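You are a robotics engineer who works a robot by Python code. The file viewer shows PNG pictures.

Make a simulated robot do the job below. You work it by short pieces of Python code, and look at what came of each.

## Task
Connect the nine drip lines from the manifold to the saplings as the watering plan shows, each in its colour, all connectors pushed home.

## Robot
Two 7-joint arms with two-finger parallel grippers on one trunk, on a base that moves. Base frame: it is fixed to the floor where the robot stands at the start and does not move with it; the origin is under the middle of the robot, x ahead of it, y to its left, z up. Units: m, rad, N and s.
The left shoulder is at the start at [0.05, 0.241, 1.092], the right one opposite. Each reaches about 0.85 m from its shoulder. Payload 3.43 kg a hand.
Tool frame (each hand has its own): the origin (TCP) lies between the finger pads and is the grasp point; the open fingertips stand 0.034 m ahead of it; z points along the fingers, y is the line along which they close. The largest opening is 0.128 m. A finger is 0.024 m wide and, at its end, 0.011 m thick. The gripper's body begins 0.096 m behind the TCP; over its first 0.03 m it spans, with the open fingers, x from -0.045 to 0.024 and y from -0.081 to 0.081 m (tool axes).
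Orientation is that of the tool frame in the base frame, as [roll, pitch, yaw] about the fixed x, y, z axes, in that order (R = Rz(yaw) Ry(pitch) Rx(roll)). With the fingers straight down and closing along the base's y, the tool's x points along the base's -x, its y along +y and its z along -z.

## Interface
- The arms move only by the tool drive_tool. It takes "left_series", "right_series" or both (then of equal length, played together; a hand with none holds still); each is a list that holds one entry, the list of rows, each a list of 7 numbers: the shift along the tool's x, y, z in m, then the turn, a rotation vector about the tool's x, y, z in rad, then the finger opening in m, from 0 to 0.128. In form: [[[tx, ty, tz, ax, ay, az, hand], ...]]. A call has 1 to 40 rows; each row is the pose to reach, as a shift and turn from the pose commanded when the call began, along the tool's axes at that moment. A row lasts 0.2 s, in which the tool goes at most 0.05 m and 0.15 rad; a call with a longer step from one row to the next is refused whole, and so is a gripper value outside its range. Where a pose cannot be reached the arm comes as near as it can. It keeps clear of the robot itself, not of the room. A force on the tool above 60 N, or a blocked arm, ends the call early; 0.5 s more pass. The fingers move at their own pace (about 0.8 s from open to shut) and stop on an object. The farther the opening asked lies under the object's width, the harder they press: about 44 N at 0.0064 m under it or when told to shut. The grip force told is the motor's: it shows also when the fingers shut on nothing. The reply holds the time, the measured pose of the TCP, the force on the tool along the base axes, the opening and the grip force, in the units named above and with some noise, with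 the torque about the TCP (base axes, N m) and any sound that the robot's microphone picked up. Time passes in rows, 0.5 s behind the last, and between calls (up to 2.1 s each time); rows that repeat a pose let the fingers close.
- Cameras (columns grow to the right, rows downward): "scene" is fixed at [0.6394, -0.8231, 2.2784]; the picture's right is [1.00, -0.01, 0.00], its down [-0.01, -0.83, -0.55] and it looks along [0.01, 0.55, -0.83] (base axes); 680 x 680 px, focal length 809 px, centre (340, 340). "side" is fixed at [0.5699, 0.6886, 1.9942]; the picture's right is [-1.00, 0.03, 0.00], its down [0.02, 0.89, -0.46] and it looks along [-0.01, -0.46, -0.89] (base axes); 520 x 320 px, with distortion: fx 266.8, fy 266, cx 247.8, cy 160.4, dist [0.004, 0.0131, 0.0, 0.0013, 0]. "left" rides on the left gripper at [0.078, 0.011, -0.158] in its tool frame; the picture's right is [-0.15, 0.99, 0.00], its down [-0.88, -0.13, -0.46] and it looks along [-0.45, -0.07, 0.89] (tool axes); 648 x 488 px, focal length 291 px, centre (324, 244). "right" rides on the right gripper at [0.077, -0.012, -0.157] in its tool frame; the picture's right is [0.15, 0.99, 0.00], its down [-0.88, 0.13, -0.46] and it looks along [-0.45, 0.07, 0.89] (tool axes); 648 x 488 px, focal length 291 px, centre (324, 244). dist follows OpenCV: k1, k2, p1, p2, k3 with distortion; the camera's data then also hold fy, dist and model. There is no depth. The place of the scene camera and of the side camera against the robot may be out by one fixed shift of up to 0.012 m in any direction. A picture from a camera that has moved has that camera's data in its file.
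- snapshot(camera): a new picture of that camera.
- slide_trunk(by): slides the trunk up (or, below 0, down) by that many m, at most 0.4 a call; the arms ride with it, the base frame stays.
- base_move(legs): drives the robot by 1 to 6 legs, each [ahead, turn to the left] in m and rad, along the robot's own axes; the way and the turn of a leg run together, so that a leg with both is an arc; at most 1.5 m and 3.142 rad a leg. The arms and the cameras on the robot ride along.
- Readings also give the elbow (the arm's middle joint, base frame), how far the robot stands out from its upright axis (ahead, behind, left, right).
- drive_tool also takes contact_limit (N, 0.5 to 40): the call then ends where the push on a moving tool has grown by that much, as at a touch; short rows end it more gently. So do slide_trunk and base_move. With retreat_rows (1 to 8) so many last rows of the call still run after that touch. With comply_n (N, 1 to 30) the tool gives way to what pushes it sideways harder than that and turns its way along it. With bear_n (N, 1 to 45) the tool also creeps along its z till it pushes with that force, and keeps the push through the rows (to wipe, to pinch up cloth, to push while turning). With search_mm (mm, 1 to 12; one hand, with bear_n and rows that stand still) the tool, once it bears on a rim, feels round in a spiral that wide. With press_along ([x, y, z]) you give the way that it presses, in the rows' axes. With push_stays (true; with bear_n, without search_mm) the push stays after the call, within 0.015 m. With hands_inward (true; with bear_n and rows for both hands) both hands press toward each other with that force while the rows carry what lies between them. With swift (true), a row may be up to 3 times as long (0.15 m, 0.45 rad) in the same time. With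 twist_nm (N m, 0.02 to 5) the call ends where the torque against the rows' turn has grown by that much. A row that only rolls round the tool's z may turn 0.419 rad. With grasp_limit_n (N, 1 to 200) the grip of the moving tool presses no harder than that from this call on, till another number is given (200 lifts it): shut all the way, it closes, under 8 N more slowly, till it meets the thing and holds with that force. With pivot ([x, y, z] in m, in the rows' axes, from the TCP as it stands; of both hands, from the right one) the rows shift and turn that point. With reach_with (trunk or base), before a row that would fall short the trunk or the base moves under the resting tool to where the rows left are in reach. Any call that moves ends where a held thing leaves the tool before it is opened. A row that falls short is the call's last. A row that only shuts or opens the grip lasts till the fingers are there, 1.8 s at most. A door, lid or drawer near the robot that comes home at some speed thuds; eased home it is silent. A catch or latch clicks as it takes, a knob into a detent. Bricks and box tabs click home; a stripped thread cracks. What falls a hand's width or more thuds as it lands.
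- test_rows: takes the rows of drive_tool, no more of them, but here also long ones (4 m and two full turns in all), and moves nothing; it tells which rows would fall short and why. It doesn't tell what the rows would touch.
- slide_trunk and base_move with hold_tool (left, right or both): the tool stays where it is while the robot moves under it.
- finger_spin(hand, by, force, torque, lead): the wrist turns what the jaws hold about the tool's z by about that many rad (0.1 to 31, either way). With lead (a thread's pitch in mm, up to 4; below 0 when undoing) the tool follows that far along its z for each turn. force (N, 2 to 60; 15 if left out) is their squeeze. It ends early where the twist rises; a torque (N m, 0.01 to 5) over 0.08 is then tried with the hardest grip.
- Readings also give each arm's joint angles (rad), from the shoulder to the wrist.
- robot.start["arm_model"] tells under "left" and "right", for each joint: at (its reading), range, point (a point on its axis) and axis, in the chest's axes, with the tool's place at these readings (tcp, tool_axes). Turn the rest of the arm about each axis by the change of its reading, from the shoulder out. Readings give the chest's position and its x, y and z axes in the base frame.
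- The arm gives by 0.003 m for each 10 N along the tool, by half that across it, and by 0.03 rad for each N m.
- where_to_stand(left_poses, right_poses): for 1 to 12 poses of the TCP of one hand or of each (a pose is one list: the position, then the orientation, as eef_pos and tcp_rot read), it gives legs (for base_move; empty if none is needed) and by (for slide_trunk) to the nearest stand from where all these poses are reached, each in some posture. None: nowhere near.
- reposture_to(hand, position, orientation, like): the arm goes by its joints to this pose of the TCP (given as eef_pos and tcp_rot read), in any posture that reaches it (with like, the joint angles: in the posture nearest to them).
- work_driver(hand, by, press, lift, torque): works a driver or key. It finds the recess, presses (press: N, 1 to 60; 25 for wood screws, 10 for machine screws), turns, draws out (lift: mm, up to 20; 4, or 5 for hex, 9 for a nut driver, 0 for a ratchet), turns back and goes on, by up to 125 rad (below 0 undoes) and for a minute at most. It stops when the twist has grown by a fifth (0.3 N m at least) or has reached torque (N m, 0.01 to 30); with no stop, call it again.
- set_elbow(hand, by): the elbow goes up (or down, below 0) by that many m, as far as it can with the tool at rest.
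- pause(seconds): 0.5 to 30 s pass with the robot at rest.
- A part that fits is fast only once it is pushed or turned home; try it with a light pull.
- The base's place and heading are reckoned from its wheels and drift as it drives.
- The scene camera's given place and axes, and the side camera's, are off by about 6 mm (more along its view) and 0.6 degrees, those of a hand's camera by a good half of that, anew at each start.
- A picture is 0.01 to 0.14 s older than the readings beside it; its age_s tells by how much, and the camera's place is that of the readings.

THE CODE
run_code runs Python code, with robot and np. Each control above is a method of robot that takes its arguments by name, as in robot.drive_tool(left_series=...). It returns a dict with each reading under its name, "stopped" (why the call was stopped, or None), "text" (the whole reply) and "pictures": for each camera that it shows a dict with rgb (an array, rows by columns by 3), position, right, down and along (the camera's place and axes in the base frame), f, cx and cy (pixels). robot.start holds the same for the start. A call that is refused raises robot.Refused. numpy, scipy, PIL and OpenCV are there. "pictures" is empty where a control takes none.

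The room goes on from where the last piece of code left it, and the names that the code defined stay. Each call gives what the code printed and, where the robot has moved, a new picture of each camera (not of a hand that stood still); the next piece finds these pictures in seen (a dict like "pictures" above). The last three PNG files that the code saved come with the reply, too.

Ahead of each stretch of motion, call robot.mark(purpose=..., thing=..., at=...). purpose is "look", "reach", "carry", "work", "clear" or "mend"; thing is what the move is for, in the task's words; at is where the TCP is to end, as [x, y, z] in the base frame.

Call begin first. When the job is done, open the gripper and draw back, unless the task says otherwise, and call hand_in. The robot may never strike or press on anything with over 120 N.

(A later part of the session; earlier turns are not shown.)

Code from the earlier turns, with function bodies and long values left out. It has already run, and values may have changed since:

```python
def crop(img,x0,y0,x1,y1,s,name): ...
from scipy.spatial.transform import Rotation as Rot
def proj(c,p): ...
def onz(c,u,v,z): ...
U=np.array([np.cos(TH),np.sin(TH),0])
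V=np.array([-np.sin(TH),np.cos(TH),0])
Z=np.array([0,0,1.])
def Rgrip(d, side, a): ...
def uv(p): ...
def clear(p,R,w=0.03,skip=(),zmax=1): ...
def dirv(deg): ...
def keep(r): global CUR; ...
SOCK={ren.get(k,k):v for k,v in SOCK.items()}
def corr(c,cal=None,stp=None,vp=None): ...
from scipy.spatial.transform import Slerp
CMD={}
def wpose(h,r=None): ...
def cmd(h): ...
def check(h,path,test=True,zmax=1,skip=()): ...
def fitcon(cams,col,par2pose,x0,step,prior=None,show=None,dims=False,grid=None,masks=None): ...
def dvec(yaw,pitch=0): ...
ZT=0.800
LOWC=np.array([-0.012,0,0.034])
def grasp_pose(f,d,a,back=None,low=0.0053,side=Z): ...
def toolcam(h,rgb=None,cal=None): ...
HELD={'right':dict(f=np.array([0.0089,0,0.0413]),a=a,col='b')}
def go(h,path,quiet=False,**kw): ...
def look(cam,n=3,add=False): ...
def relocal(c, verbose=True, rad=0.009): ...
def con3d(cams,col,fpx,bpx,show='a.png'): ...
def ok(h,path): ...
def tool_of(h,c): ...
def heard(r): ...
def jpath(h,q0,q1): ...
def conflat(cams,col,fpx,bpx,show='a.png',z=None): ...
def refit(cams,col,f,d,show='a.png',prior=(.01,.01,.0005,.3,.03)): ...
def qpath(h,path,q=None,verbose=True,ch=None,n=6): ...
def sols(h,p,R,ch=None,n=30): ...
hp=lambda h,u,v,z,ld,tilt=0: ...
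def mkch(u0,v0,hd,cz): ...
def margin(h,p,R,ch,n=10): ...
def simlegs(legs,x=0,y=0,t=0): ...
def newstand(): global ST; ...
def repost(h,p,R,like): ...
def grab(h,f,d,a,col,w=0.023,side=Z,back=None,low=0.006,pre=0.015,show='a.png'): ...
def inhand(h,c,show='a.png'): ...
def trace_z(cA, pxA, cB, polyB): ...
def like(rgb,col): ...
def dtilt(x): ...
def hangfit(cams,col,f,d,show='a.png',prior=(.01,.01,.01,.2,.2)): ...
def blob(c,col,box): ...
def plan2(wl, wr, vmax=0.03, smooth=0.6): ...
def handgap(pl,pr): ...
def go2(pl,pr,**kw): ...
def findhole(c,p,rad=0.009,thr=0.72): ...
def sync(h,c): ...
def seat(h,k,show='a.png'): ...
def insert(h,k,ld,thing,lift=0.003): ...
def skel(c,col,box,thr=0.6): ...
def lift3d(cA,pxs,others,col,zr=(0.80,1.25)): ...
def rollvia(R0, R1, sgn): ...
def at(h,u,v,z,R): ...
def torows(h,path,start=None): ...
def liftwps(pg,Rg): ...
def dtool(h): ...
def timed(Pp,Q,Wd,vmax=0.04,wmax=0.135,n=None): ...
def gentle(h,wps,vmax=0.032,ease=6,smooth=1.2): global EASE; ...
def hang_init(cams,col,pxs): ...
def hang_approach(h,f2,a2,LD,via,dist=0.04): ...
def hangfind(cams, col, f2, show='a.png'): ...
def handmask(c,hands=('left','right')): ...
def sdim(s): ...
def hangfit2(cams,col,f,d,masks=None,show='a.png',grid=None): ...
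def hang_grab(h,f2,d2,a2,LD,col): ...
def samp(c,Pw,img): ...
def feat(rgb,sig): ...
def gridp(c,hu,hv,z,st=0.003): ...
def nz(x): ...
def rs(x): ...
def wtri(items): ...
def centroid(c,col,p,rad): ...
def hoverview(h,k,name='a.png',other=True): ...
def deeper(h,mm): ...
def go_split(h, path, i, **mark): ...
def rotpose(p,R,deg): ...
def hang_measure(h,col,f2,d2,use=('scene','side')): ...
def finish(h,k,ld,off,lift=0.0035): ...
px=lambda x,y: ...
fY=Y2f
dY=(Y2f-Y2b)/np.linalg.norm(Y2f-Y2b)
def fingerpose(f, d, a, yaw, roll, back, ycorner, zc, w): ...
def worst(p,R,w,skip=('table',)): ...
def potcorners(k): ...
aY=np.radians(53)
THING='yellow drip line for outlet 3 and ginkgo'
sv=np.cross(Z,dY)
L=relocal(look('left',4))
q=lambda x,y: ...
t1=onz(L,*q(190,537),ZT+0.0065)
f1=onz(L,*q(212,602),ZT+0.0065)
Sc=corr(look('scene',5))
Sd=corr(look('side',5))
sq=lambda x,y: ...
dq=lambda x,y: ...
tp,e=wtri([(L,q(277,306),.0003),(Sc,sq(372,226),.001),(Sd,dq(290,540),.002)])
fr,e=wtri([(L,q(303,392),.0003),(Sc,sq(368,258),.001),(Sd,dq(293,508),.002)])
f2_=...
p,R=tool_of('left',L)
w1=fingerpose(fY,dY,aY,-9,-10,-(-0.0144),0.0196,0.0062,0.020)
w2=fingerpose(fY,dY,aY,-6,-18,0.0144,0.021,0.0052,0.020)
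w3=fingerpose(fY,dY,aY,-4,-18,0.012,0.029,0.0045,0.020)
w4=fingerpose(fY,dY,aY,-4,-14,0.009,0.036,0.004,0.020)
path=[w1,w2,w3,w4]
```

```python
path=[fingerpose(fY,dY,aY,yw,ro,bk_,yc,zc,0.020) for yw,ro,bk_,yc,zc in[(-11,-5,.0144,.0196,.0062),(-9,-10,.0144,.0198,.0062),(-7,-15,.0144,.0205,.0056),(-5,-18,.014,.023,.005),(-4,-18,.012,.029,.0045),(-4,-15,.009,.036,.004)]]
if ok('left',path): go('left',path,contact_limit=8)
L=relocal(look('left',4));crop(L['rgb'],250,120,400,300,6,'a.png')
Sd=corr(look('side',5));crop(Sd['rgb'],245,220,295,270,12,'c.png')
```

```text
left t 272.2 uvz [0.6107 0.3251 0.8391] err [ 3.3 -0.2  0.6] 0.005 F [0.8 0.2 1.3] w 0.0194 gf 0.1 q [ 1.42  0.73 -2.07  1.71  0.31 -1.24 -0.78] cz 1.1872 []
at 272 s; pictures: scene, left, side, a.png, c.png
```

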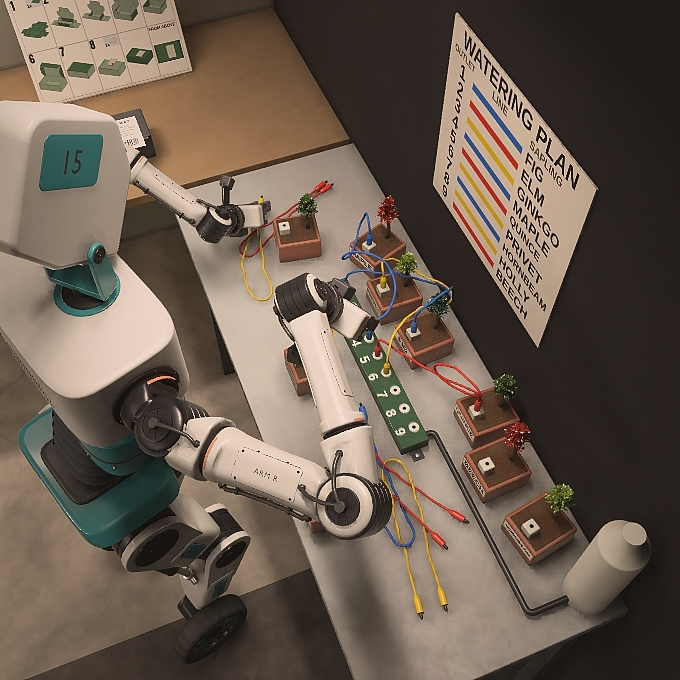

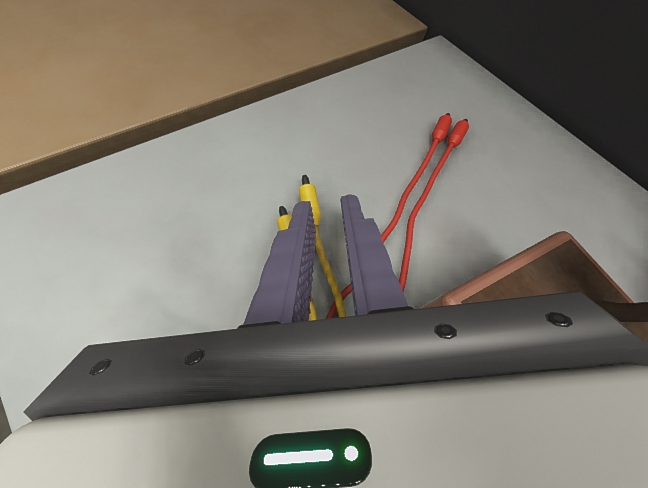

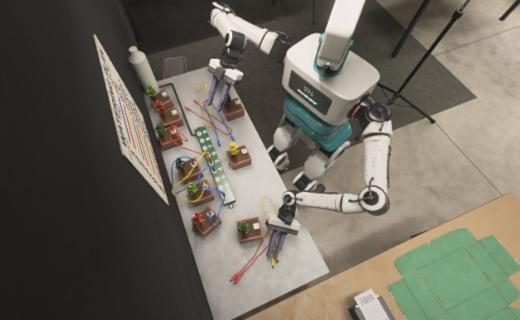

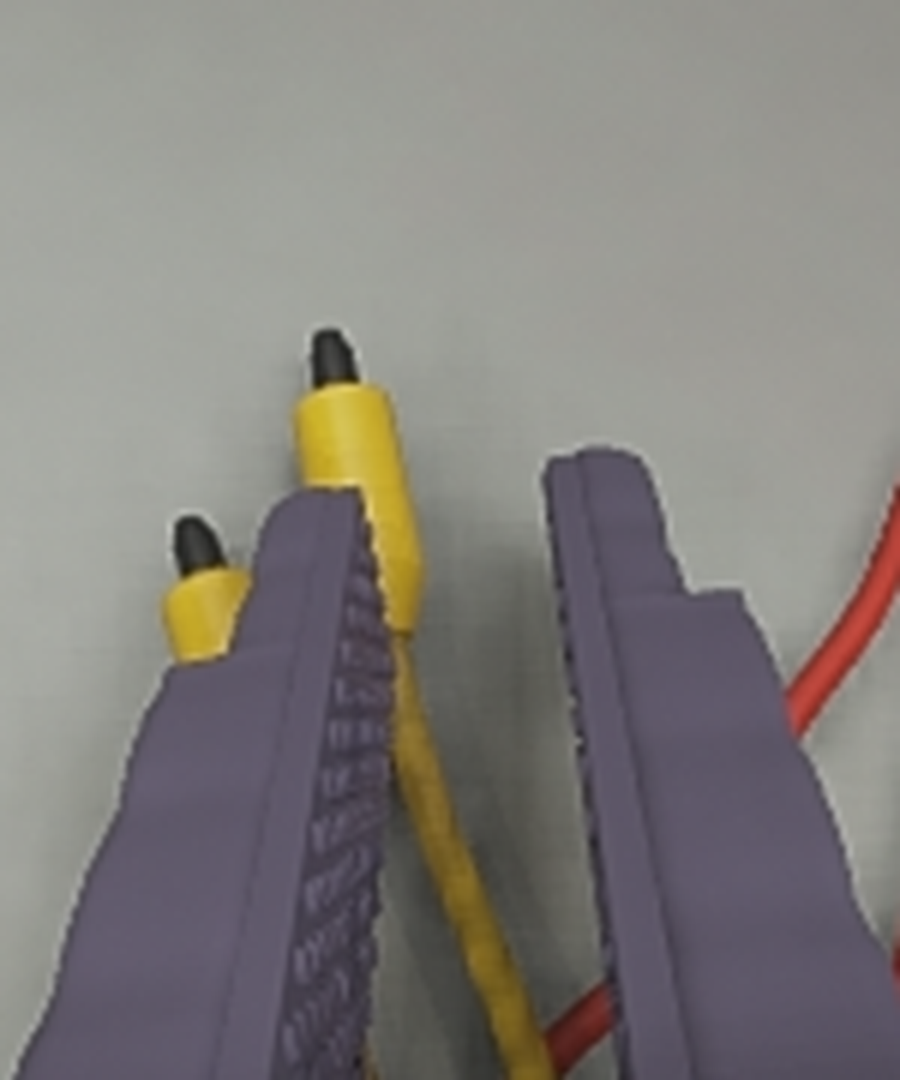

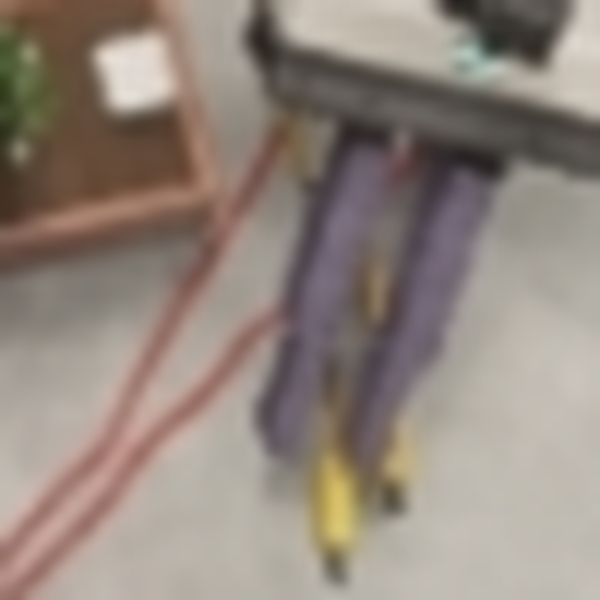

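```python
Sc=corr(look('scene',5));crop(Sc['rgb'],230,175,300,245,10,'a.png')
p,R=tool_of('left',L)
for sy in(-1,1):
    for t in(0,0.011):
        x=p+R@np.array([-.012,sy*(0.0097+t),0.034]);print('corner',sy,t,((x-fY)@dY).round(4),((x-fY)@sv).round(4),(x[2]-ZT).round(4))
for n,a_,b_ in(('YA2 tip',(327,333),(336,580)),('YA2 front',(340,405),(335,545)),('YA1 tip',(188,521),(396,510)),('YA1 front',(208,592),(394,478))):
    x,e=wtri([(L,q(*a_),.0003),(Sd,dq(*b_),.002)]);print(n,uv(x),e,((x-fY)@dY).round(4),((x-fY)@sv).round(4),'scene px',((proj(Sc,x)-[230,175]+.45)*10).round())
```

```text
corner -1 0 -0.0073 0.0216 0.0087
corner -1 0.011 -0.0065 0.0322 0.0058
corner 1 0 -0.0086 0.0029 0.0136
corner 1 0.011 -0.0094 -0.0077 0.0164
YA2 tip [0.6391 0.3849 0.8166] [array([0., 0.]), array([0., 0.])] 0.0378 0.0256 scene px [317. 196.]
YA2 front [0.6341 0.3752 0.8163] [array([0., 0.]), array([0.2, 0.1])] 0.0268 0.0253 scene px [311. 229.]
YA1 tip [0.61   0.3724 0.8135] [array([0., 0.]), array([0., 0.])] 0.0129 0.0451 scene px [222. 272.]
YA1 front [0.6063 0.3627 0.8141] [array([-0., -0.]), array([-0., -0.])] 0.0026 0.0437 scene px [220. 301.]
at 272 s; pictures: a.png
```

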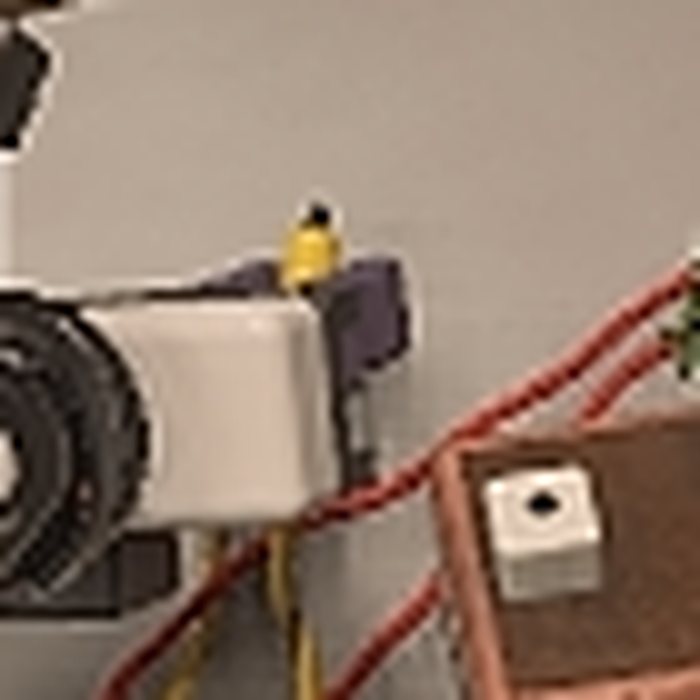

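```python
p,R=tool_of('left',L);CMD['left']=(p-Z*0.0003,R)
path=[fingerpose(fY,dY,aY,yw,ro,bk_,yc,zc,0.020) for yw,ro,bk_,yc,zc in[(-4,-12,.005,.031,.0055),(-3,-8,-.001,.028,.0055),(-2,-4,-.008,.025,.0055),(-2,0,-.015,.022,.006),(-2,0,-.015,.022,.012),(-2,0,-.019,.027,.022),(-2,0,-.024,.034,.030)]]
check('left',path,test=False,skip=('table',))
robot.mark(purpose='reach',thing=THING+': slide the top connector clear of the other one',at=path[-1][0].tolist())
if ok('left',path): go('left',path,contact_limit=8)
L=relocal(look('left',4));crop(L['rgb'],250,140,400,320,6,'a.png')
Sd=corr(look('side',5));crop(Sd['rgb'],245,230,295,280,12,'c.png')
```

```text
7 rows; least clearance -0.007 cube_elm at row 3; last 0.015 tree_elm
my ik err 0.0000 armclear 0.081 q [ 1.29  0.66 -1.76  1.52  0.41 -1.4  -1.24]
left t 274.1 uvz [0.6307 0.3318 0.8382] err [ -2.4 -17.3 -21.8] 0.056 F [-0.6  0.9  3.2] w 0.0195 gf 0.1 q [ 1.44  0.58 -2.06  1.52  0.5  -1.3  -0.99] cz 1.188 ["stopped in row 4 (left hand): the force on the tool changed by as much as was asked; the commanded pose now lies on the row's line, as far along as th"]
at 275 s; pictures: scene, left, side, a.png, c.png
```

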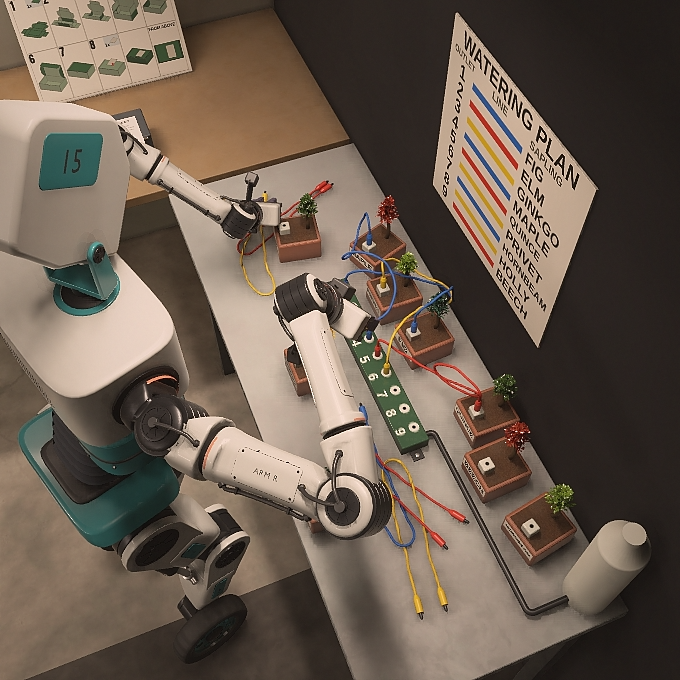

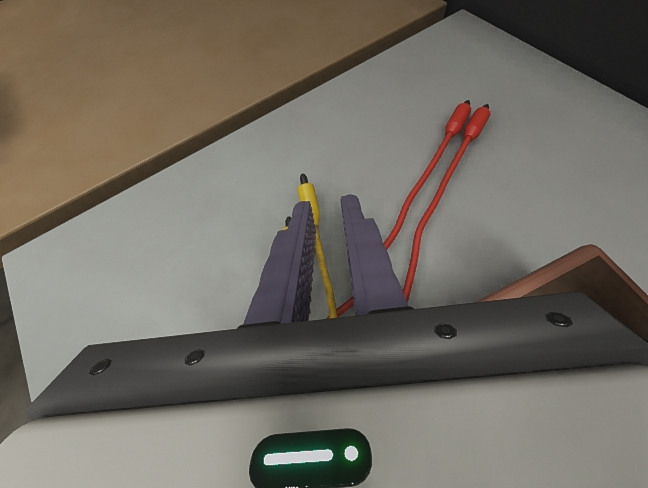

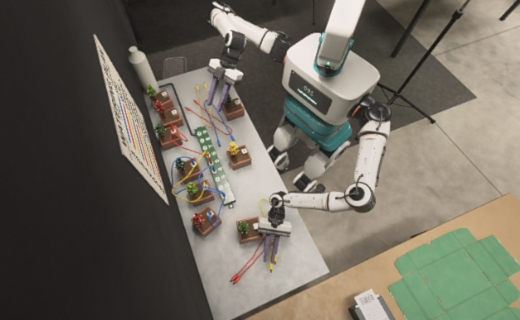

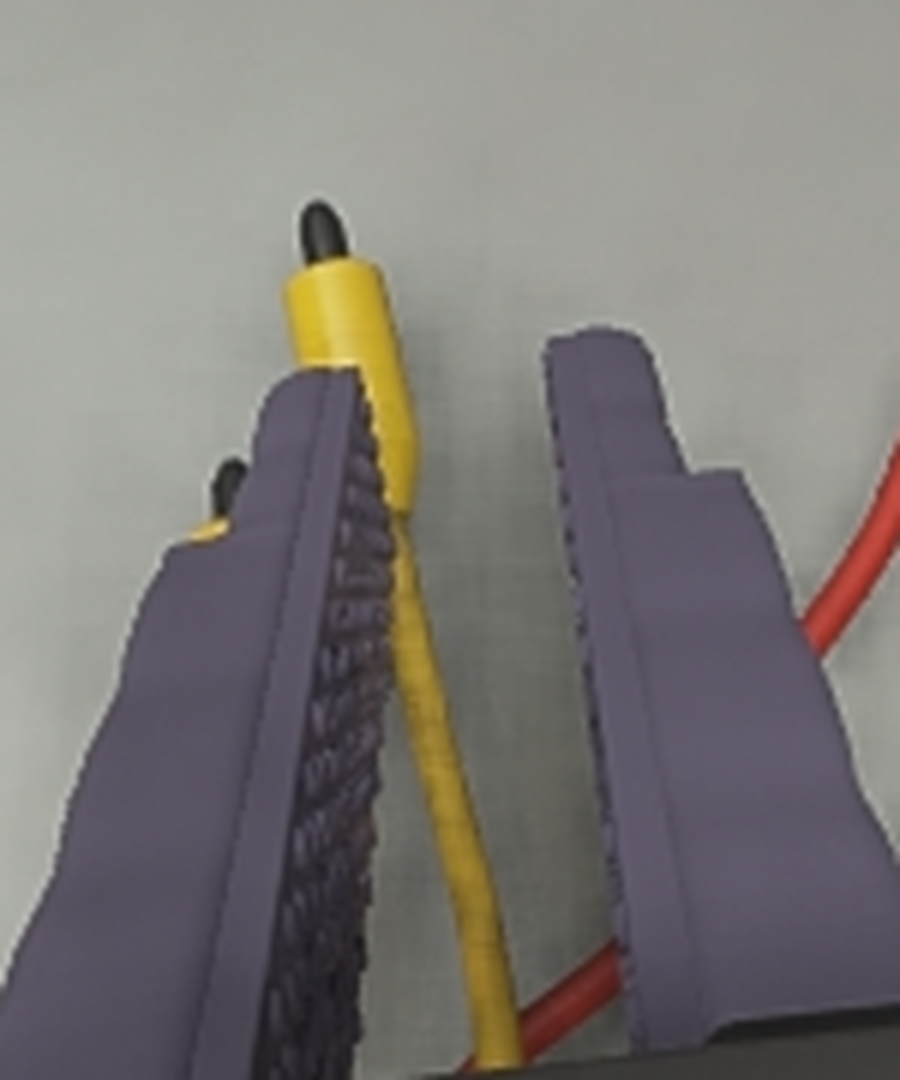

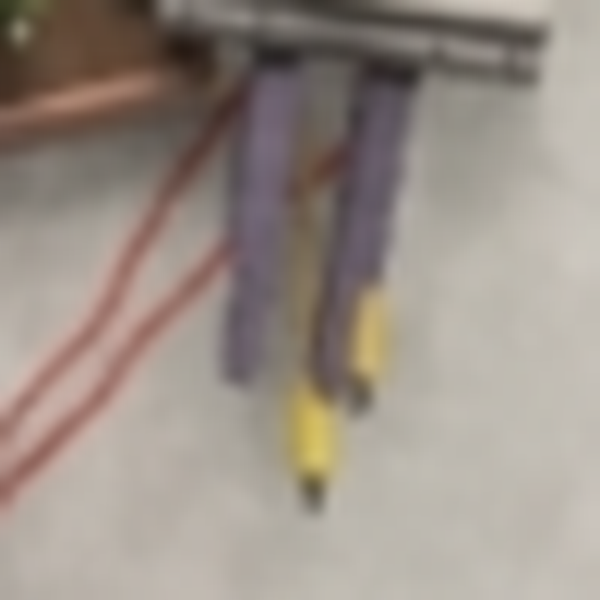

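```python
Sc=corr(look('scene',6));print('elm hole in scene',findhole(Sc,SOCK['elm'],0.009),proj(Sc,SOCK['elm']))
crop(Sc['rgb'],230,170,340,280,8,'a.png')
p,R=tool_of('left',L);print(worst(p,R,0.02))
for sy in(-1,1):
    for t in(0,0.011):
        x=p+R@np.array([-.012,sy*(0.0097+t),0.034]);print('corner',sy,t,((x-fY)@dY).round(4),((x-fY)@sv).round(4),(x[2]-ZT).round(4))
q=lambda x,y:(250+x/6-0.42,140+y/6-0.42);dq=lambda x,y:(245+x/12-0.46,230+y/12-0.46)
for n,a_,b_ in(('YA2 tip',(316,205),(313,510)),('YA2 front',(331,283),(313,478)),('YA1 tip',(230,462),(358,408))):
    x,e=wtri([(L,q(*a_),.0003),(Sd,dq(*b_),.002)]);print(n,uv(x),e,((x-fY)@dY).round(4),((x-fY)@sv).round(4))
    x=onz(L,*q(*a_),ZT+0.008);print('   flat',((x-fY)@dY).round(4),((x-fY)@sv).round(4))
def safe(h,path,lim=0.002,skip=(),zmax=1,first=0):
    cl=[clear(p,R,max(w,0.012),skip,zmax) for p,R,w in path[first:]];i=int(np.argmin([c[0] for c in cl]))
    print(len(path),'rows; least clearance %.3f %s at row %d'%(*cl[i],i+first))
    return cl[i][0]>lim and ok(h,path)
```

```text
elm hole in scene (array([283.8311, 224.946 ]), np.float32(0.94215393)) [283.6215 224.8371]
-0.001 cube_elm [-0.02   0.057 -0.103]
corner -1 0 0.0073 0.0139 0.0071
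corner -1 0.011 0.0077 0.0249 0.0065
corner 1 0 0.0067 -0.0054 0.0082
corner 1 0.011 0.0063 -0.0164 0.0088
YA2 tip [0.6526 0.3963 0.8154] [array([ 0., -0.]), array([0.1, 0. ])] 0.0542 0.0191
   flat 0.0603 0.0196
YA2 front [0.6482 0.3869 0.8128] [array([ 0., -0.]), array([0., 0.])] 0.0439 0.0185
   flat 0.0475 0.0188
YA1 tip [0.6242 0.3727 0.8127] [array([ 0., -0.]), array([0.1, 0. ])] 0.0199 0.0328
   flat 0.0228 0.0335
at 275 s; pictures: a.png
```

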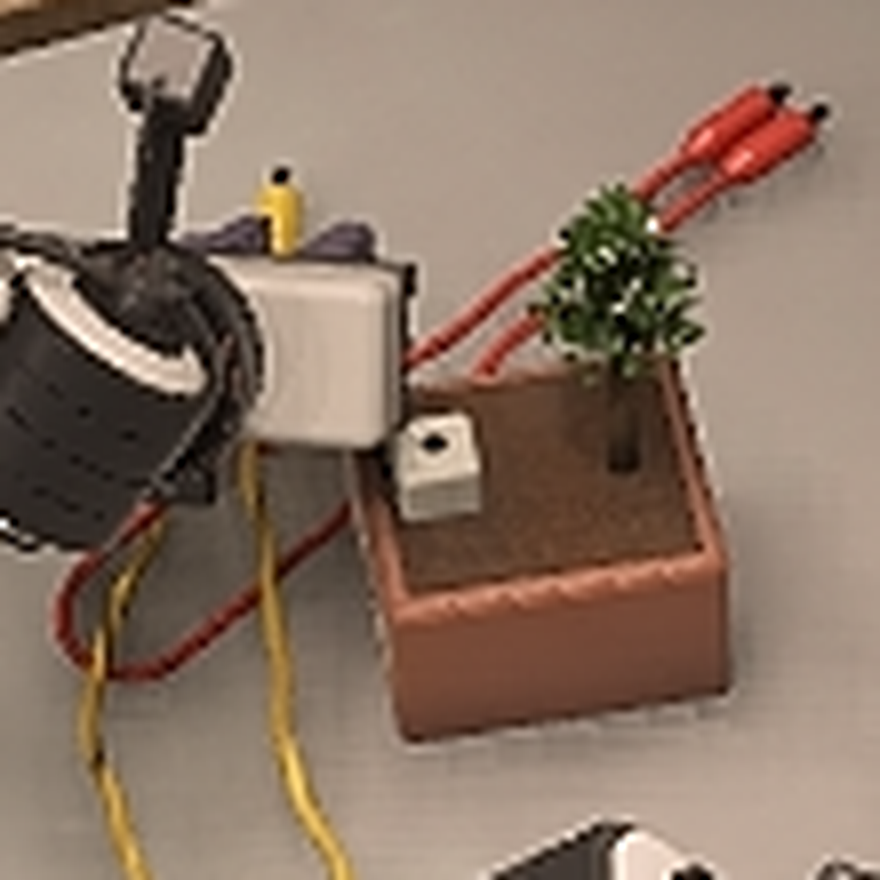

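```python
fY3=fY+dY*0.046+sv*0.0187;fY3[2]=ZT+0.0062
for a_ in(46,50,53):
    for yw in(-8,-12,-15):
        dd=Rot.from_rotvec(Z*np.radians(yw)).apply(dY);print(a_,yw,worst(*grasp_pose(fY3,dd,np.radians(a_),low=0.005),0.02))
F=np.array(CUR['left_contact_force']);CMD['left']=(p-F*0.0003,R)
aY=np.radians(51)
dd=Rot.from_rotvec(Z*np.radians(-13)).apply(dY);pg,Rg=grasp_pose(fY3-dY*0.014+dd*0.014,dd,aY,low=0.005)
Rm=Slerp([0,1],Rot.from_matrix([R,Rg]))
path=[(p+Z*0.006,Rm(0.1).as_matrix(),0.02),(p+Z*0.014+(pg-p)*0.15*[1,1,0],Rm(0.45).as_matrix(),0.02),(p+Z*0.018+(pg-p)*0.6*[1,1,0],Rm(0.85).as_matrix(),0.02),(pg+Z*0.022,Rg,0.02)]
robot.mark(purpose='mend',thing=THING+': lift off the hose and away from the elm pot, over the connector',at=pg.tolist())
if safe('left',path,skip=('table',)): go('left',path)
L=relocal(look('left',4));crop(L['rgb'],250,140,400,320,6,'a.png')
Sd=corr(look('side',5));crop(Sd['rgb'],245,230,295,280,12,'c.png')
```

```text
46 -8 0.011 cube_elm [-0.02   0.076 -0.103]
46 -12 0.013 cube_elm [-0.02   0.076 -0.103]
46 -15 0.017 cube_elm [-0.02   0.076 -0.103]
50 -8 0.005 cube_elm [-0.02   0.076 -0.103]
50 -12 0.008 cube_elm [-0.02   0.076 -0.103]
50 -15 0.014 cube_elm [-0.02   0.076 -0.103]
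53 -8 0.002 cube_elm [-0.02   0.076 -0.103]
53 -12 0.007 cube_elm [-0.02   0.076 -0.103]
53 -15 0.014 cube_elm [-0.02   0.076 -0.103]
4 rows; least clearance 0.005 cube_elm at row 0
left t 275.7 uvz [0.6254 0.3593 0.8542] err [-1.7 -0.1  0.3] 0.009 F [-0.4 -0.2  0.2] w 0.0195 gf 0.1 q [ 1.51  0.74 -2.11  1.61  0.46 -1.12 -1.18] cz 1.1879 []
at 276 s; pictures: scene, left, side, a.png, c.png
```

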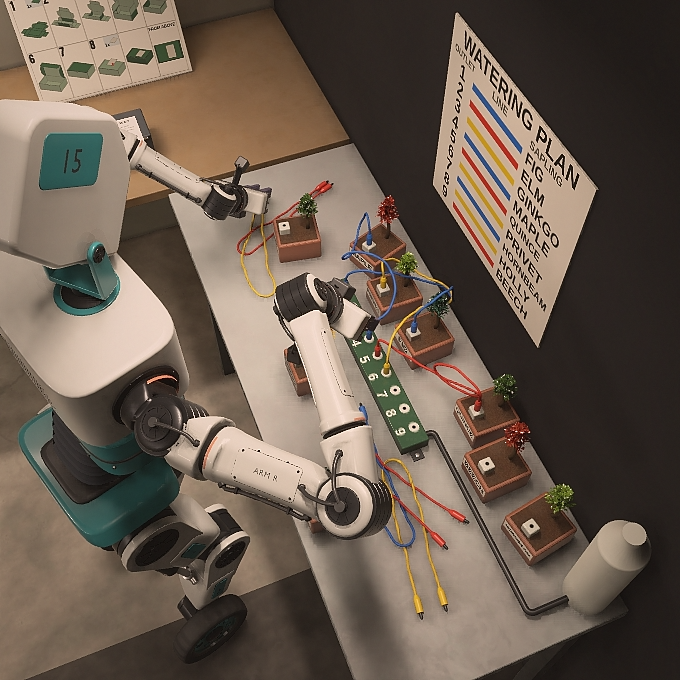

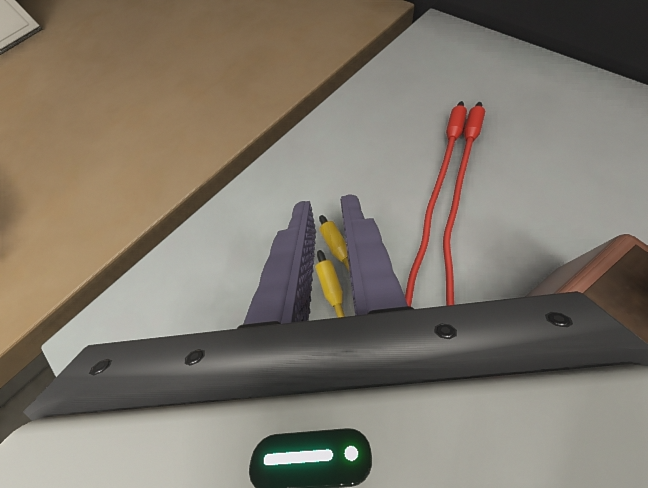

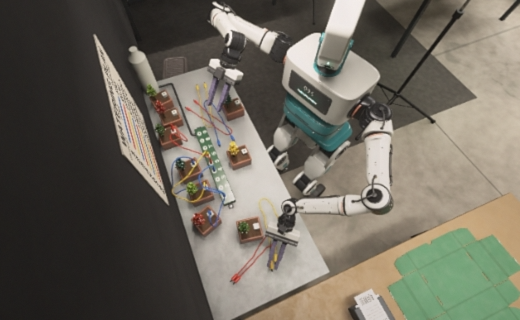

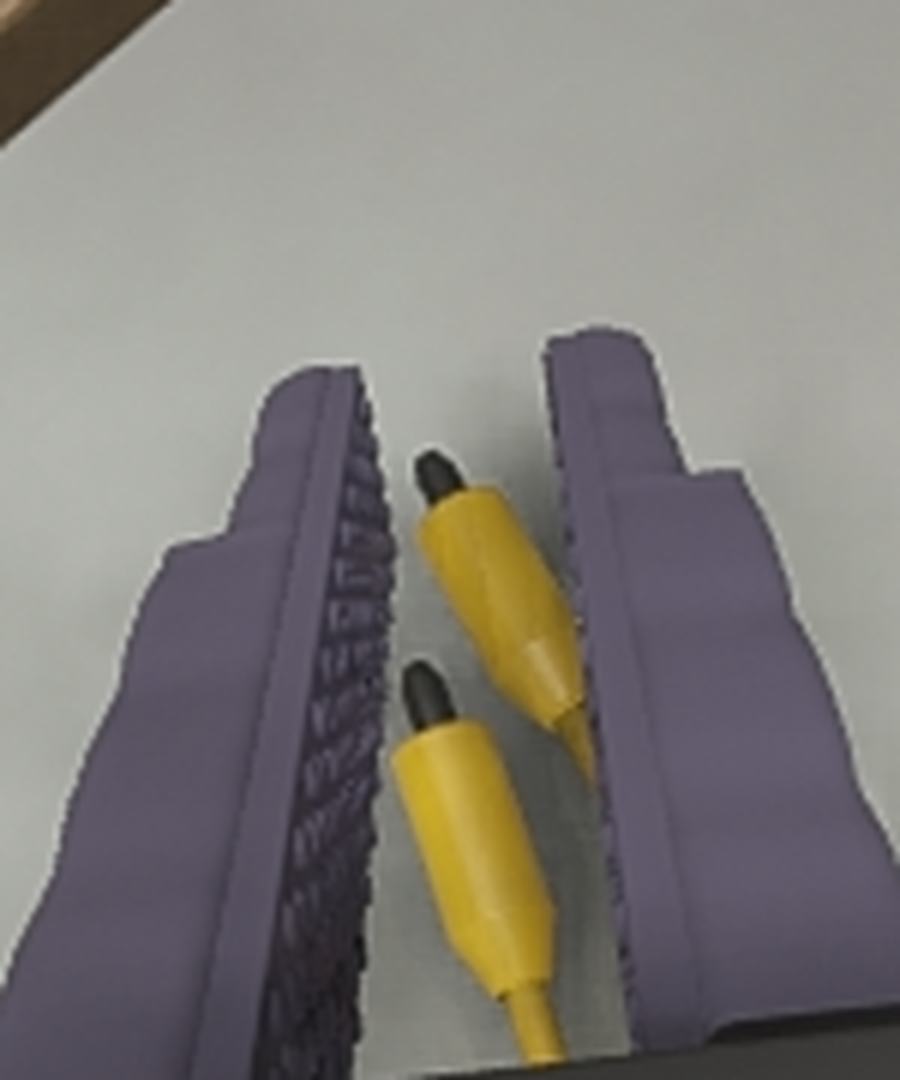

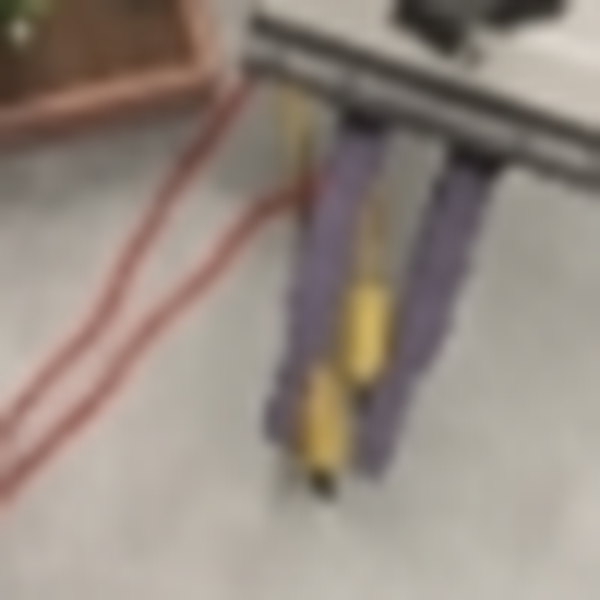

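```python
fA,dA=conflat([L],'y',q(458,515),q(570,715),show='a.png');fB,dB=conflat([L],'y',q(438,748),q(530,990),show='b.png')
print('B rel A along/lat',(fB-fA)@dA,(fB-fA)@np.cross(Z,dA))
def fingergap(p,R,w,f,d):
    # least distance from the two finger boxes to a lying connector (body+tip+neck)
    P=[(f-d*s,0.006) for s in np.linspace(0.004,0.022,6)]+[(f+d*s,0.0025) for s in(0.003,0.006,0.009)]+[(f-d*s,0.0022) for s in np.linspace(0.033,0.08,8)];m=1
    for x,r in P:
        t=R.T@(x-p)
        for sy in(-1,1):
            e=np.abs(t-[0,sy*(w/2+0.0055),-0.026])-[0.012,0.0055,0.06];m=min(m,np.linalg.norm(np.maximum(e,0))+min(e.max(),0)-r)
    return m
ya=np.degrees(np.arctan2(dA@V,dA@U))
for a_ in(48,51):
  for yh in(50,54,58):
    for w in(0.020,0.024):
        dd=dirv(yh);pg,Rg=grasp_pose(fA-dA*0.013+dd*0.013,dd,np.radians(a_),low=0.0052)
        print(a_,yh,w,worst(pg,Rg,w),'toA %.4f toB %.4f'%(fingergap(pg,Rg,w,fA,dA),fingergap(pg,Rg,w,fB,dB)),'closed toB %.4f'%fingergap(pg,Rg,0.012,fB,dB))
```

```text
f [0.6451 0.387  0.8065] yaw,pitch [67.3 -0.3] err 0.042
f [0.6201 0.3665 0.8072] yaw,pitch [61.1 -0.2] err 0.025
B rel A along/lat -0.028589429750259545 0.015182726111789698
48 50 0.02 0.006 cube_elm [-0.02   0.076 -0.103] toA 0.0013 toB -0.0038 closed toB -0.0038
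48 50 0.024 0.006 cube_elm [-0.02   0.076 -0.103] toA 0.0033 toB -0.0021 closed toB -0.0038
48 54 0.02 0.005 cube_elm [-0.02   0.076 -0.103] toA 0.0019 toB -0.0043 closed toB -0.0043
48 54 0.024 0.005 cube_elm [-0.02   0.076 -0.103] toA 0.0039 toB -0.0028 closed toB -0.0043
48 58 0.02 0.006 cube_elm [-0.02   0.076 -0.103] toA 0.0025 toB -0.0049 closed toB -0.0049
48 58 0.024 0.006 cube_elm [-0.02   0.076 -0.103] toA 0.0045 toB -0.0034 closed toB -0.0049
51 50 0.02 0.004 cube_elm [-0.02   0.076 -0.103] toA 0.0013 toB -0.0035 closed toB -0.0035
51 50 0.024 0.004 cube_elm [-0.02   0.076 -0.103] toA 0.0033 toB -0.0021 closed toB -0.0035
51 54 0.02 0.000 cube_elm [-0.02   0.076 -0.103] toA 0.0019 toB -0.0041 closed toB -0.0041
51 54 0.024 0.000 cube_elm [-0.02   0.076 -0.103] toA 0.0039 toB -0.0028 closed toB -0.0041
51 58 0.02 0.002 cube_elm [-0.02   0.076 -0.103] toA 0.0025 toB -0.0046 closed toB -0.0046
51 58 0.024 0.002 cube_elm [-0.02   0.076 -0.103] toA 0.0045 toB -0.0034 closed toB -0.0046
at 276 s; pictures: a.png, b.png
```

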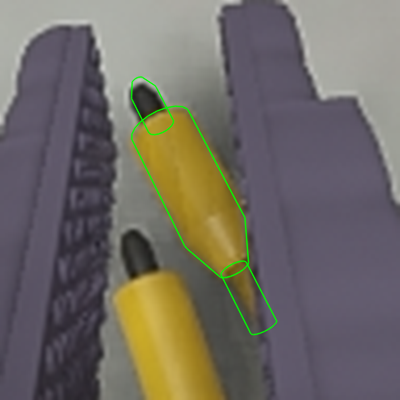

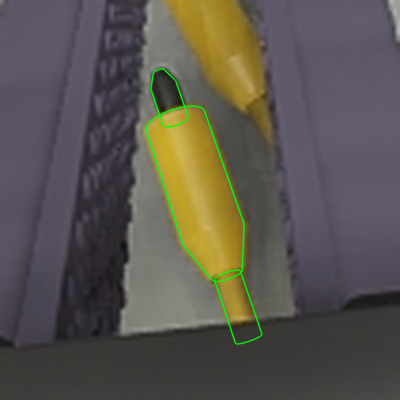

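```python
sync('left',L)
aY=np.radians(48);dd=dirv(50);fg=fA-dA*0.013+dd*0.013
pg,Rg=grasp_pose(fg,dd,aY,low=0.0052,back=0.0188);w=0.023
path=[(pg+dA*0.008+Z*0.017,Rg,w),(pg+dA*0.009+Z*0.008,Rg,w),(pg+dA*0.008+Z*0.001,Rg,w),(pg+dA*0.003,Rg,w),(pg,Rg,w),(pg,Rg,w),(pg,Rg,0),(pg,Rg,0)]
print([round(fingergap(p_,R_,w,fA,dA),4) for p_,R_,_ in path[:5]],[round(fingergap(p_,R_,w,fB,dB),4) for p_,R_,_ in path[:5]])
robot.mark(purpose='reach',thing=THING,at=pg.tolist())
if safe('left',path,skip=('table',)):
    go('left',path)
    c=relocal(look('left',3),verbose=False);p,R=tool_of('left',c);p=0.7*p+0.3*wpose('left')[0]
    ft=R.T@(fg-p);dt=R.T@dd;HELD['left']=dict(f=ft*[1,0,1],a=np.arctan2(dt[2],dt[0]),col='y');print('in hand',ft*1000,np.degrees(HELD['left']['a']).round(1))
    inhand('left',c,'a.png');CMD['left']=(p,R);crop(c['rgb'],250,140,400,320,6,'b.png')
```

```text
[np.float64(0.009), np.float64(0.0037), np.float64(0.0015), np.float64(0.0019), np.float64(0.0028)] [np.float64(0.0143), np.float64(0.0084), np.float64(0.0028), np.float64(-0.0014), np.float64(-0.0026)]
8 rows; least clearance 0.006 cube_elm at row 4
left t 277.8 uvz [0.6262 0.3578 0.832 ] err [ 0.9  0.5 -1.1] 0.003 F [ 0.8 -0.2  0.9] w 0.0111 gf 43.8 q [ 1.48  0.7  -2.09  1.55  0.53 -1.09 -1.2 ] cz 1.1879 []
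in hand [ 4.2839 -0.6995 44.0159] 48.0
at 278 s; pictures: scene, left, side, a.png, b.png
```

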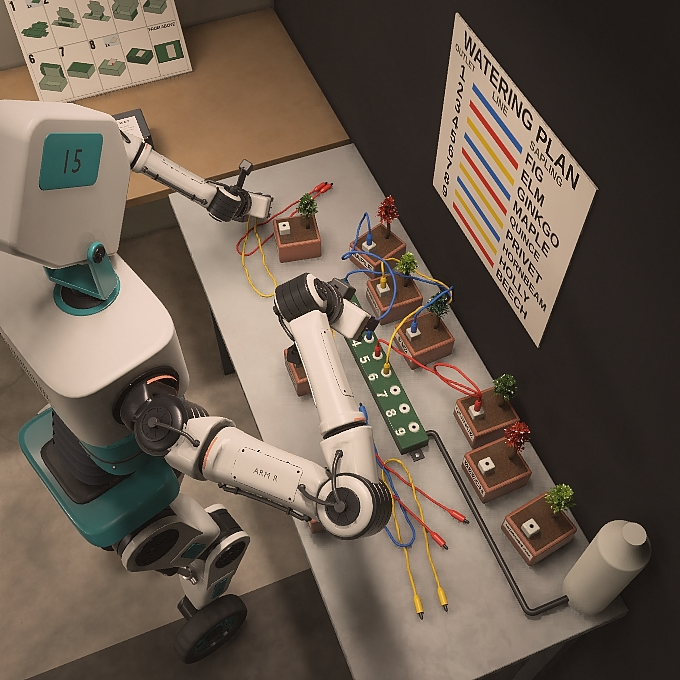

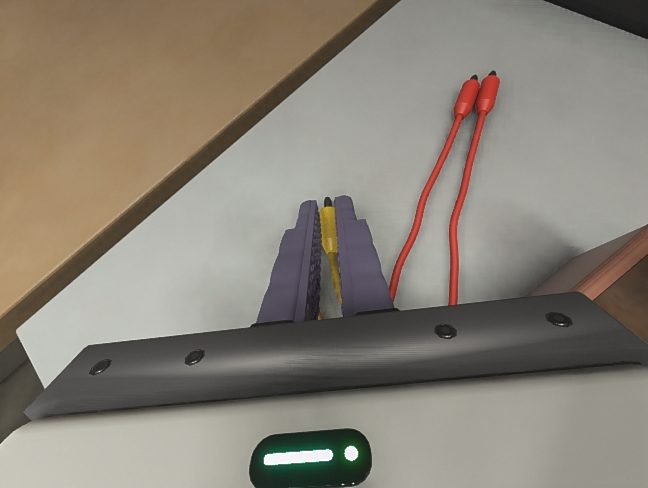

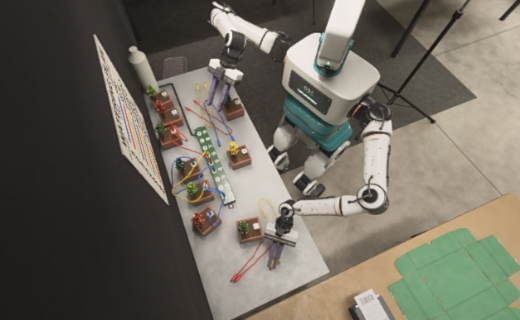

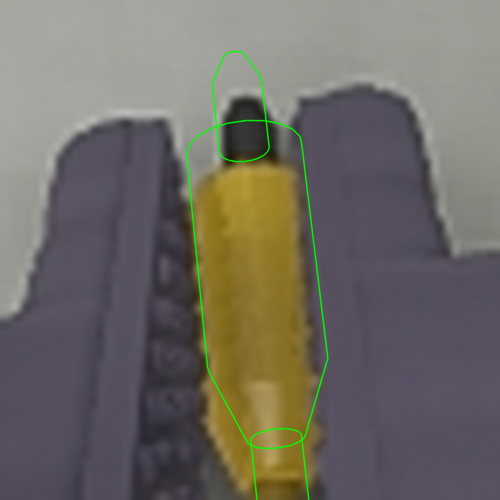

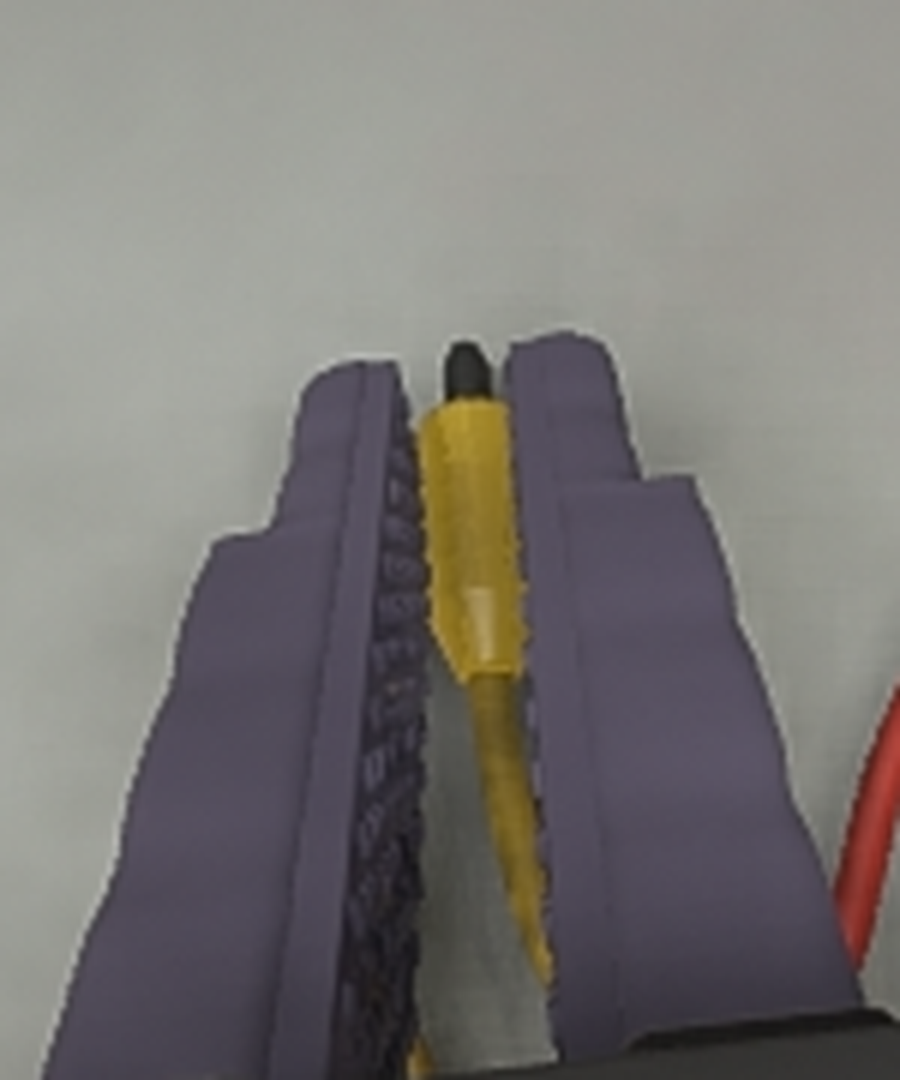

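```python
def fit_inhand(h,c,show='a.png',ds=np.arange(-0.008,0.0041,0.001)):
    # slide the model along its own axis (depth kept) to match the hand camera's picture
    H=HELD[h];t=toolcam(h,c['rgb']);d=dtool(h)
    x,f,d_,e=fitcon([t],H['col'],lambda x:(H['f']+d*x[0]+np.array([0,x[1],0]),d),np.array([-0.004,0.]),[3e-4,3e-4],prior=[.02,.001],show=show)
    print('axial shift',(x*1000).round(1),'err',round(e,3));return f
ft=fit_inhand('left',c)
a_=HELD['left']['a'];dt=dtool('left');st_=np.array([np.sin(a_),0,-np.cos(a_)])
for n,x in(('front corner',np.array([.012,0,.034])),('low corner',LOWC)):print(n,'behind face',((ft-x)@dt*1000).round(1),'off axis',((x-ft)@st_*1000).round(1))
```

```text
axial shift [-4.7 -0.8] err 0.049
front corner behind face -2.5 off axis 12.4
low corner behind face 13.6 off axis -5.4
at 278 s; pictures: a.png
```

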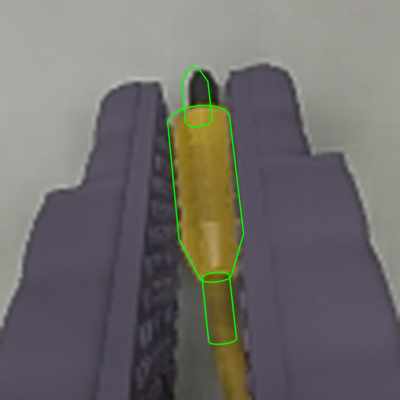

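```python
HELD['left']['f']=ft*[1,0,1]
p,R=cmd('left');fw=p+R@HELD['left']['f']
best=None
for adv,lat,yh in((0.025,0.004,60),(0.03,0.006,62),(0.03,0.012,64),(0.035,0.012,65)):
    dd2=dirv(yh);R2=Rgrip(dd2,Z,aY);f2=fw+dA*adv+np.cross(Z,dA)*lat;f2[2]=ZT+0.0063
    pA=f2-R2@HELD['left']['f'];pB,_=grasp_pose(f2,dd2,aY,low=0.0054,back=0.0198);print(adv,lat,yh,worst(pA,R2,0.02),worst(pB,R2,0.02),(pB-pA)@dd2,(pB-pA)[2])
```

```text
0.025 0.004 60 0.023 pot_elm [-0.02   0.076 -0.103] 0.019 cube_elm [-0.02   0.076 -0.125] -0.006184961806546415 -4.321805584406313e-06
0.03 0.006 62 0.024 tree_elm [-0.02   0.076 -0.15 ] 0.022 pot_elm [-0.04   0.025 -0.103] -0.006184961806546384 -4.321805584406313e-06
0.03 0.012 64 0.024 tree_elm [-0.02   0.076 -0.15 ] 0.023 pot_elm [-0.04   0.025 -0.103] -0.006184961806546383 -4.321805584406313e-06
0.035 0.012 65 0.023 tree_elm [-0.02   0.076 -0.15 ] 0.022 tree_elm [-0.02   0.076 -0.15 ] -0.006184961806546411 -4.321805584406313e-06
at 278 s; pictures: none, as the robot has not moved
```

```python
dd2=dirv(64);R2=Rgrip(dd2,Z,aY);f2=fw+dA*0.024+np.cross(Z,dA)*0.008;f2[2]=ZT+0.0066
pA=f2-R2@HELD['left']['f'];pB,_=grasp_pose(f2,dd2,aY,low=0.0054,back=0.0198)
sl=Slerp([0,1],Rot.from_matrix([R,R2]))
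path=[(p+(pA-p)*0.3+Z*0.003,sl(0.2).as_matrix(),0),(p+(pA-p)*0.7+Z*0.003,sl(0.6).as_matrix(),0),(pA,R2,0),(pA,R2,0),(pA,R2,0.02),(pA,R2,0.02)]
robot.mark(purpose='mend',thing=THING+': regrip the connector further back',at=pB.tolist())
if safe('left',path,skip=('table',)): go('left',path)
L=relocal(look('left',4),verbose=False);sync('left',L);fA,dA=refit([L],'y',f2,dd2,show='a.png')
```

```text
6 rows; least clearance 0.012 cube_elm at row 0
left t 280.1 uvz [0.634  0.378  0.8326] err [-0.3 -0.4 -0.3] 0.003 F [ 0.3  1.4 -0.6] w 0.0199 gf 0.1 q [ 1.44  0.59 -2.03  1.35  0.66 -1.22 -1.15] cz 1.1879 []
f [0.6437 0.3994 0.8071] yaw,pitch [69.7 -0.2] err 0.035
at 280 s; pictures: scene, left, side, a.png
```

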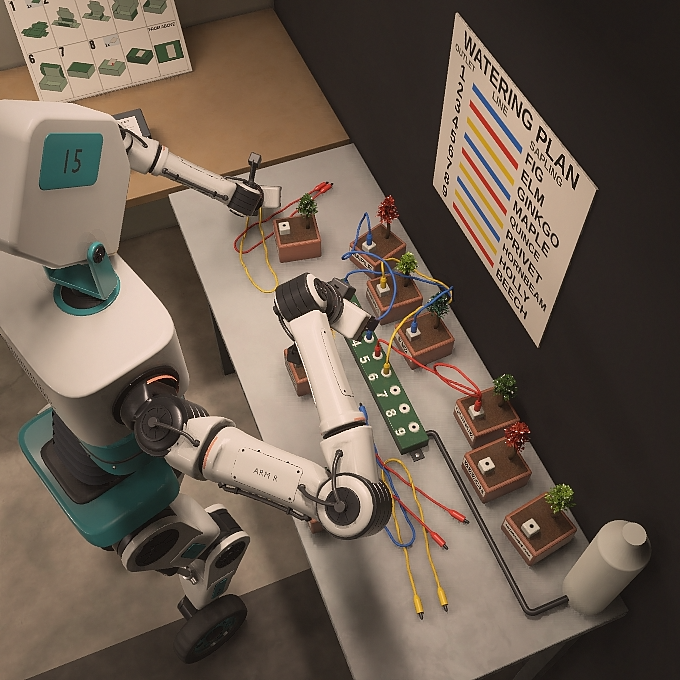

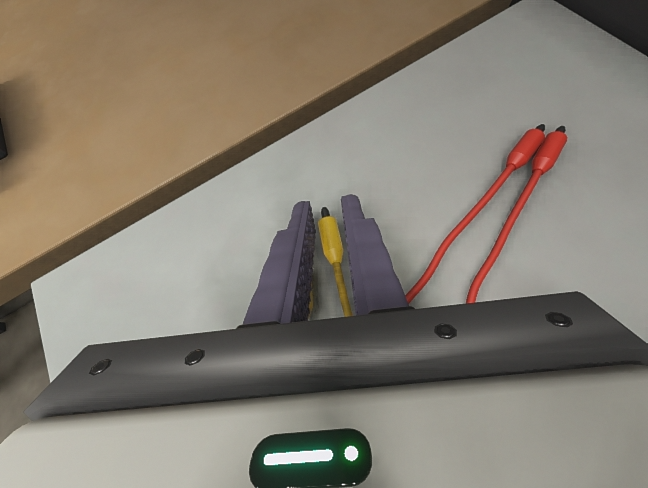

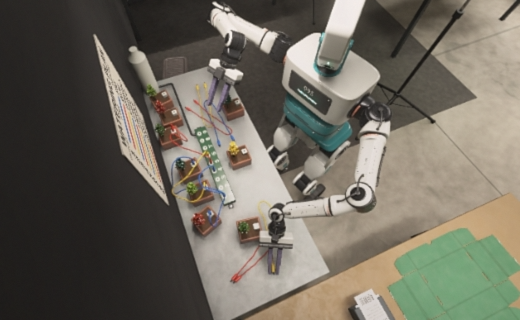

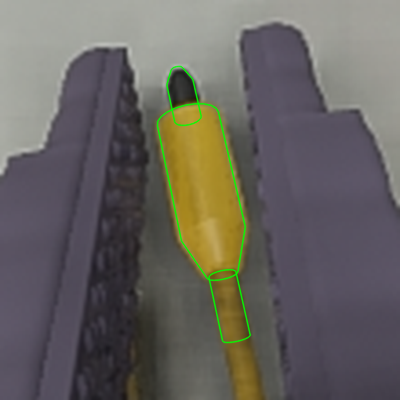

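```python
Sd=corr(look('side',6));crop(Sd['rgb'],250,235,300,285,12,'c.png')
dd2=dirv(66);fg=fA-dA*0.013+dd2*0.013;pg,Rg=grasp_pose(fg,dd2,aY,low=0.0054,back=0.0198)
print(uv(pg-cmd('left')[0])*1000,worst(pg,Rg,0.02),fingergap(pg,Rg,0.02,fB,dB))
path=[((cmd('left')[0]+pg)/2,Rg,0.02),(pg,Rg,0.02),(pg,Rg,0.02),(pg,Rg,0),(pg,Rg,0)]
if safe('left',path,skip=('table',)):
    go('left',path)
    c=relocal(look('left',3),verbose=False);p,R=tool_of('left',c)
    ft=R.T@(fg-p);dt=R.T@dd2;HELD['left']=dict(f=ft*[1,0,1],a=np.arctan2(dt[2],dt[0]),col='y');CMD['left']=(p,R)
    ft=fit_inhand('left',c);HELD['left']['f']=ft*[1,0,1]
    a_=HELD['left']['a'];dt=dtool('left');st_=np.array([np.sin(a_),0,-np.cos(a_)])
    for n,x in(('front corner',np.array([.012,0,.034])),('low corner',LOWC)):print(n,'behind face',((ft-x)@dt*1000).round(1),'off axis',((x-ft)@st_*1000).round(1))
Sc=corr(look('scene',5));crop(Sc['rgb'],215,160,345,310,7,'b.png')
```

```text
[ -5.3529 -13.1127   1.0487] 0.014 tree_elm [-0.02   0.076 -0.15 ] 0.001243583624271114
5 rows; least clearance 0.014 tree_elm at row 0
left t 281.6 uvz [0.6299 0.3644 0.8349] err [ 0.5 -0.8  1.5] 0.003 F [0.1 0.3 0.7] w 0.0107 gf 43.7 q [ 1.44  0.57 -2.02  1.37  0.67 -1.28 -1.12] cz 1.1879 []
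axial shift [-2.4 -0.8] err 0.041
front corner behind face 1.1 off axis 13.6
low corner behind face 17.2 off axis -4.2
at 282 s; pictures: scene, left, side, c.png, a.png, b.png
```

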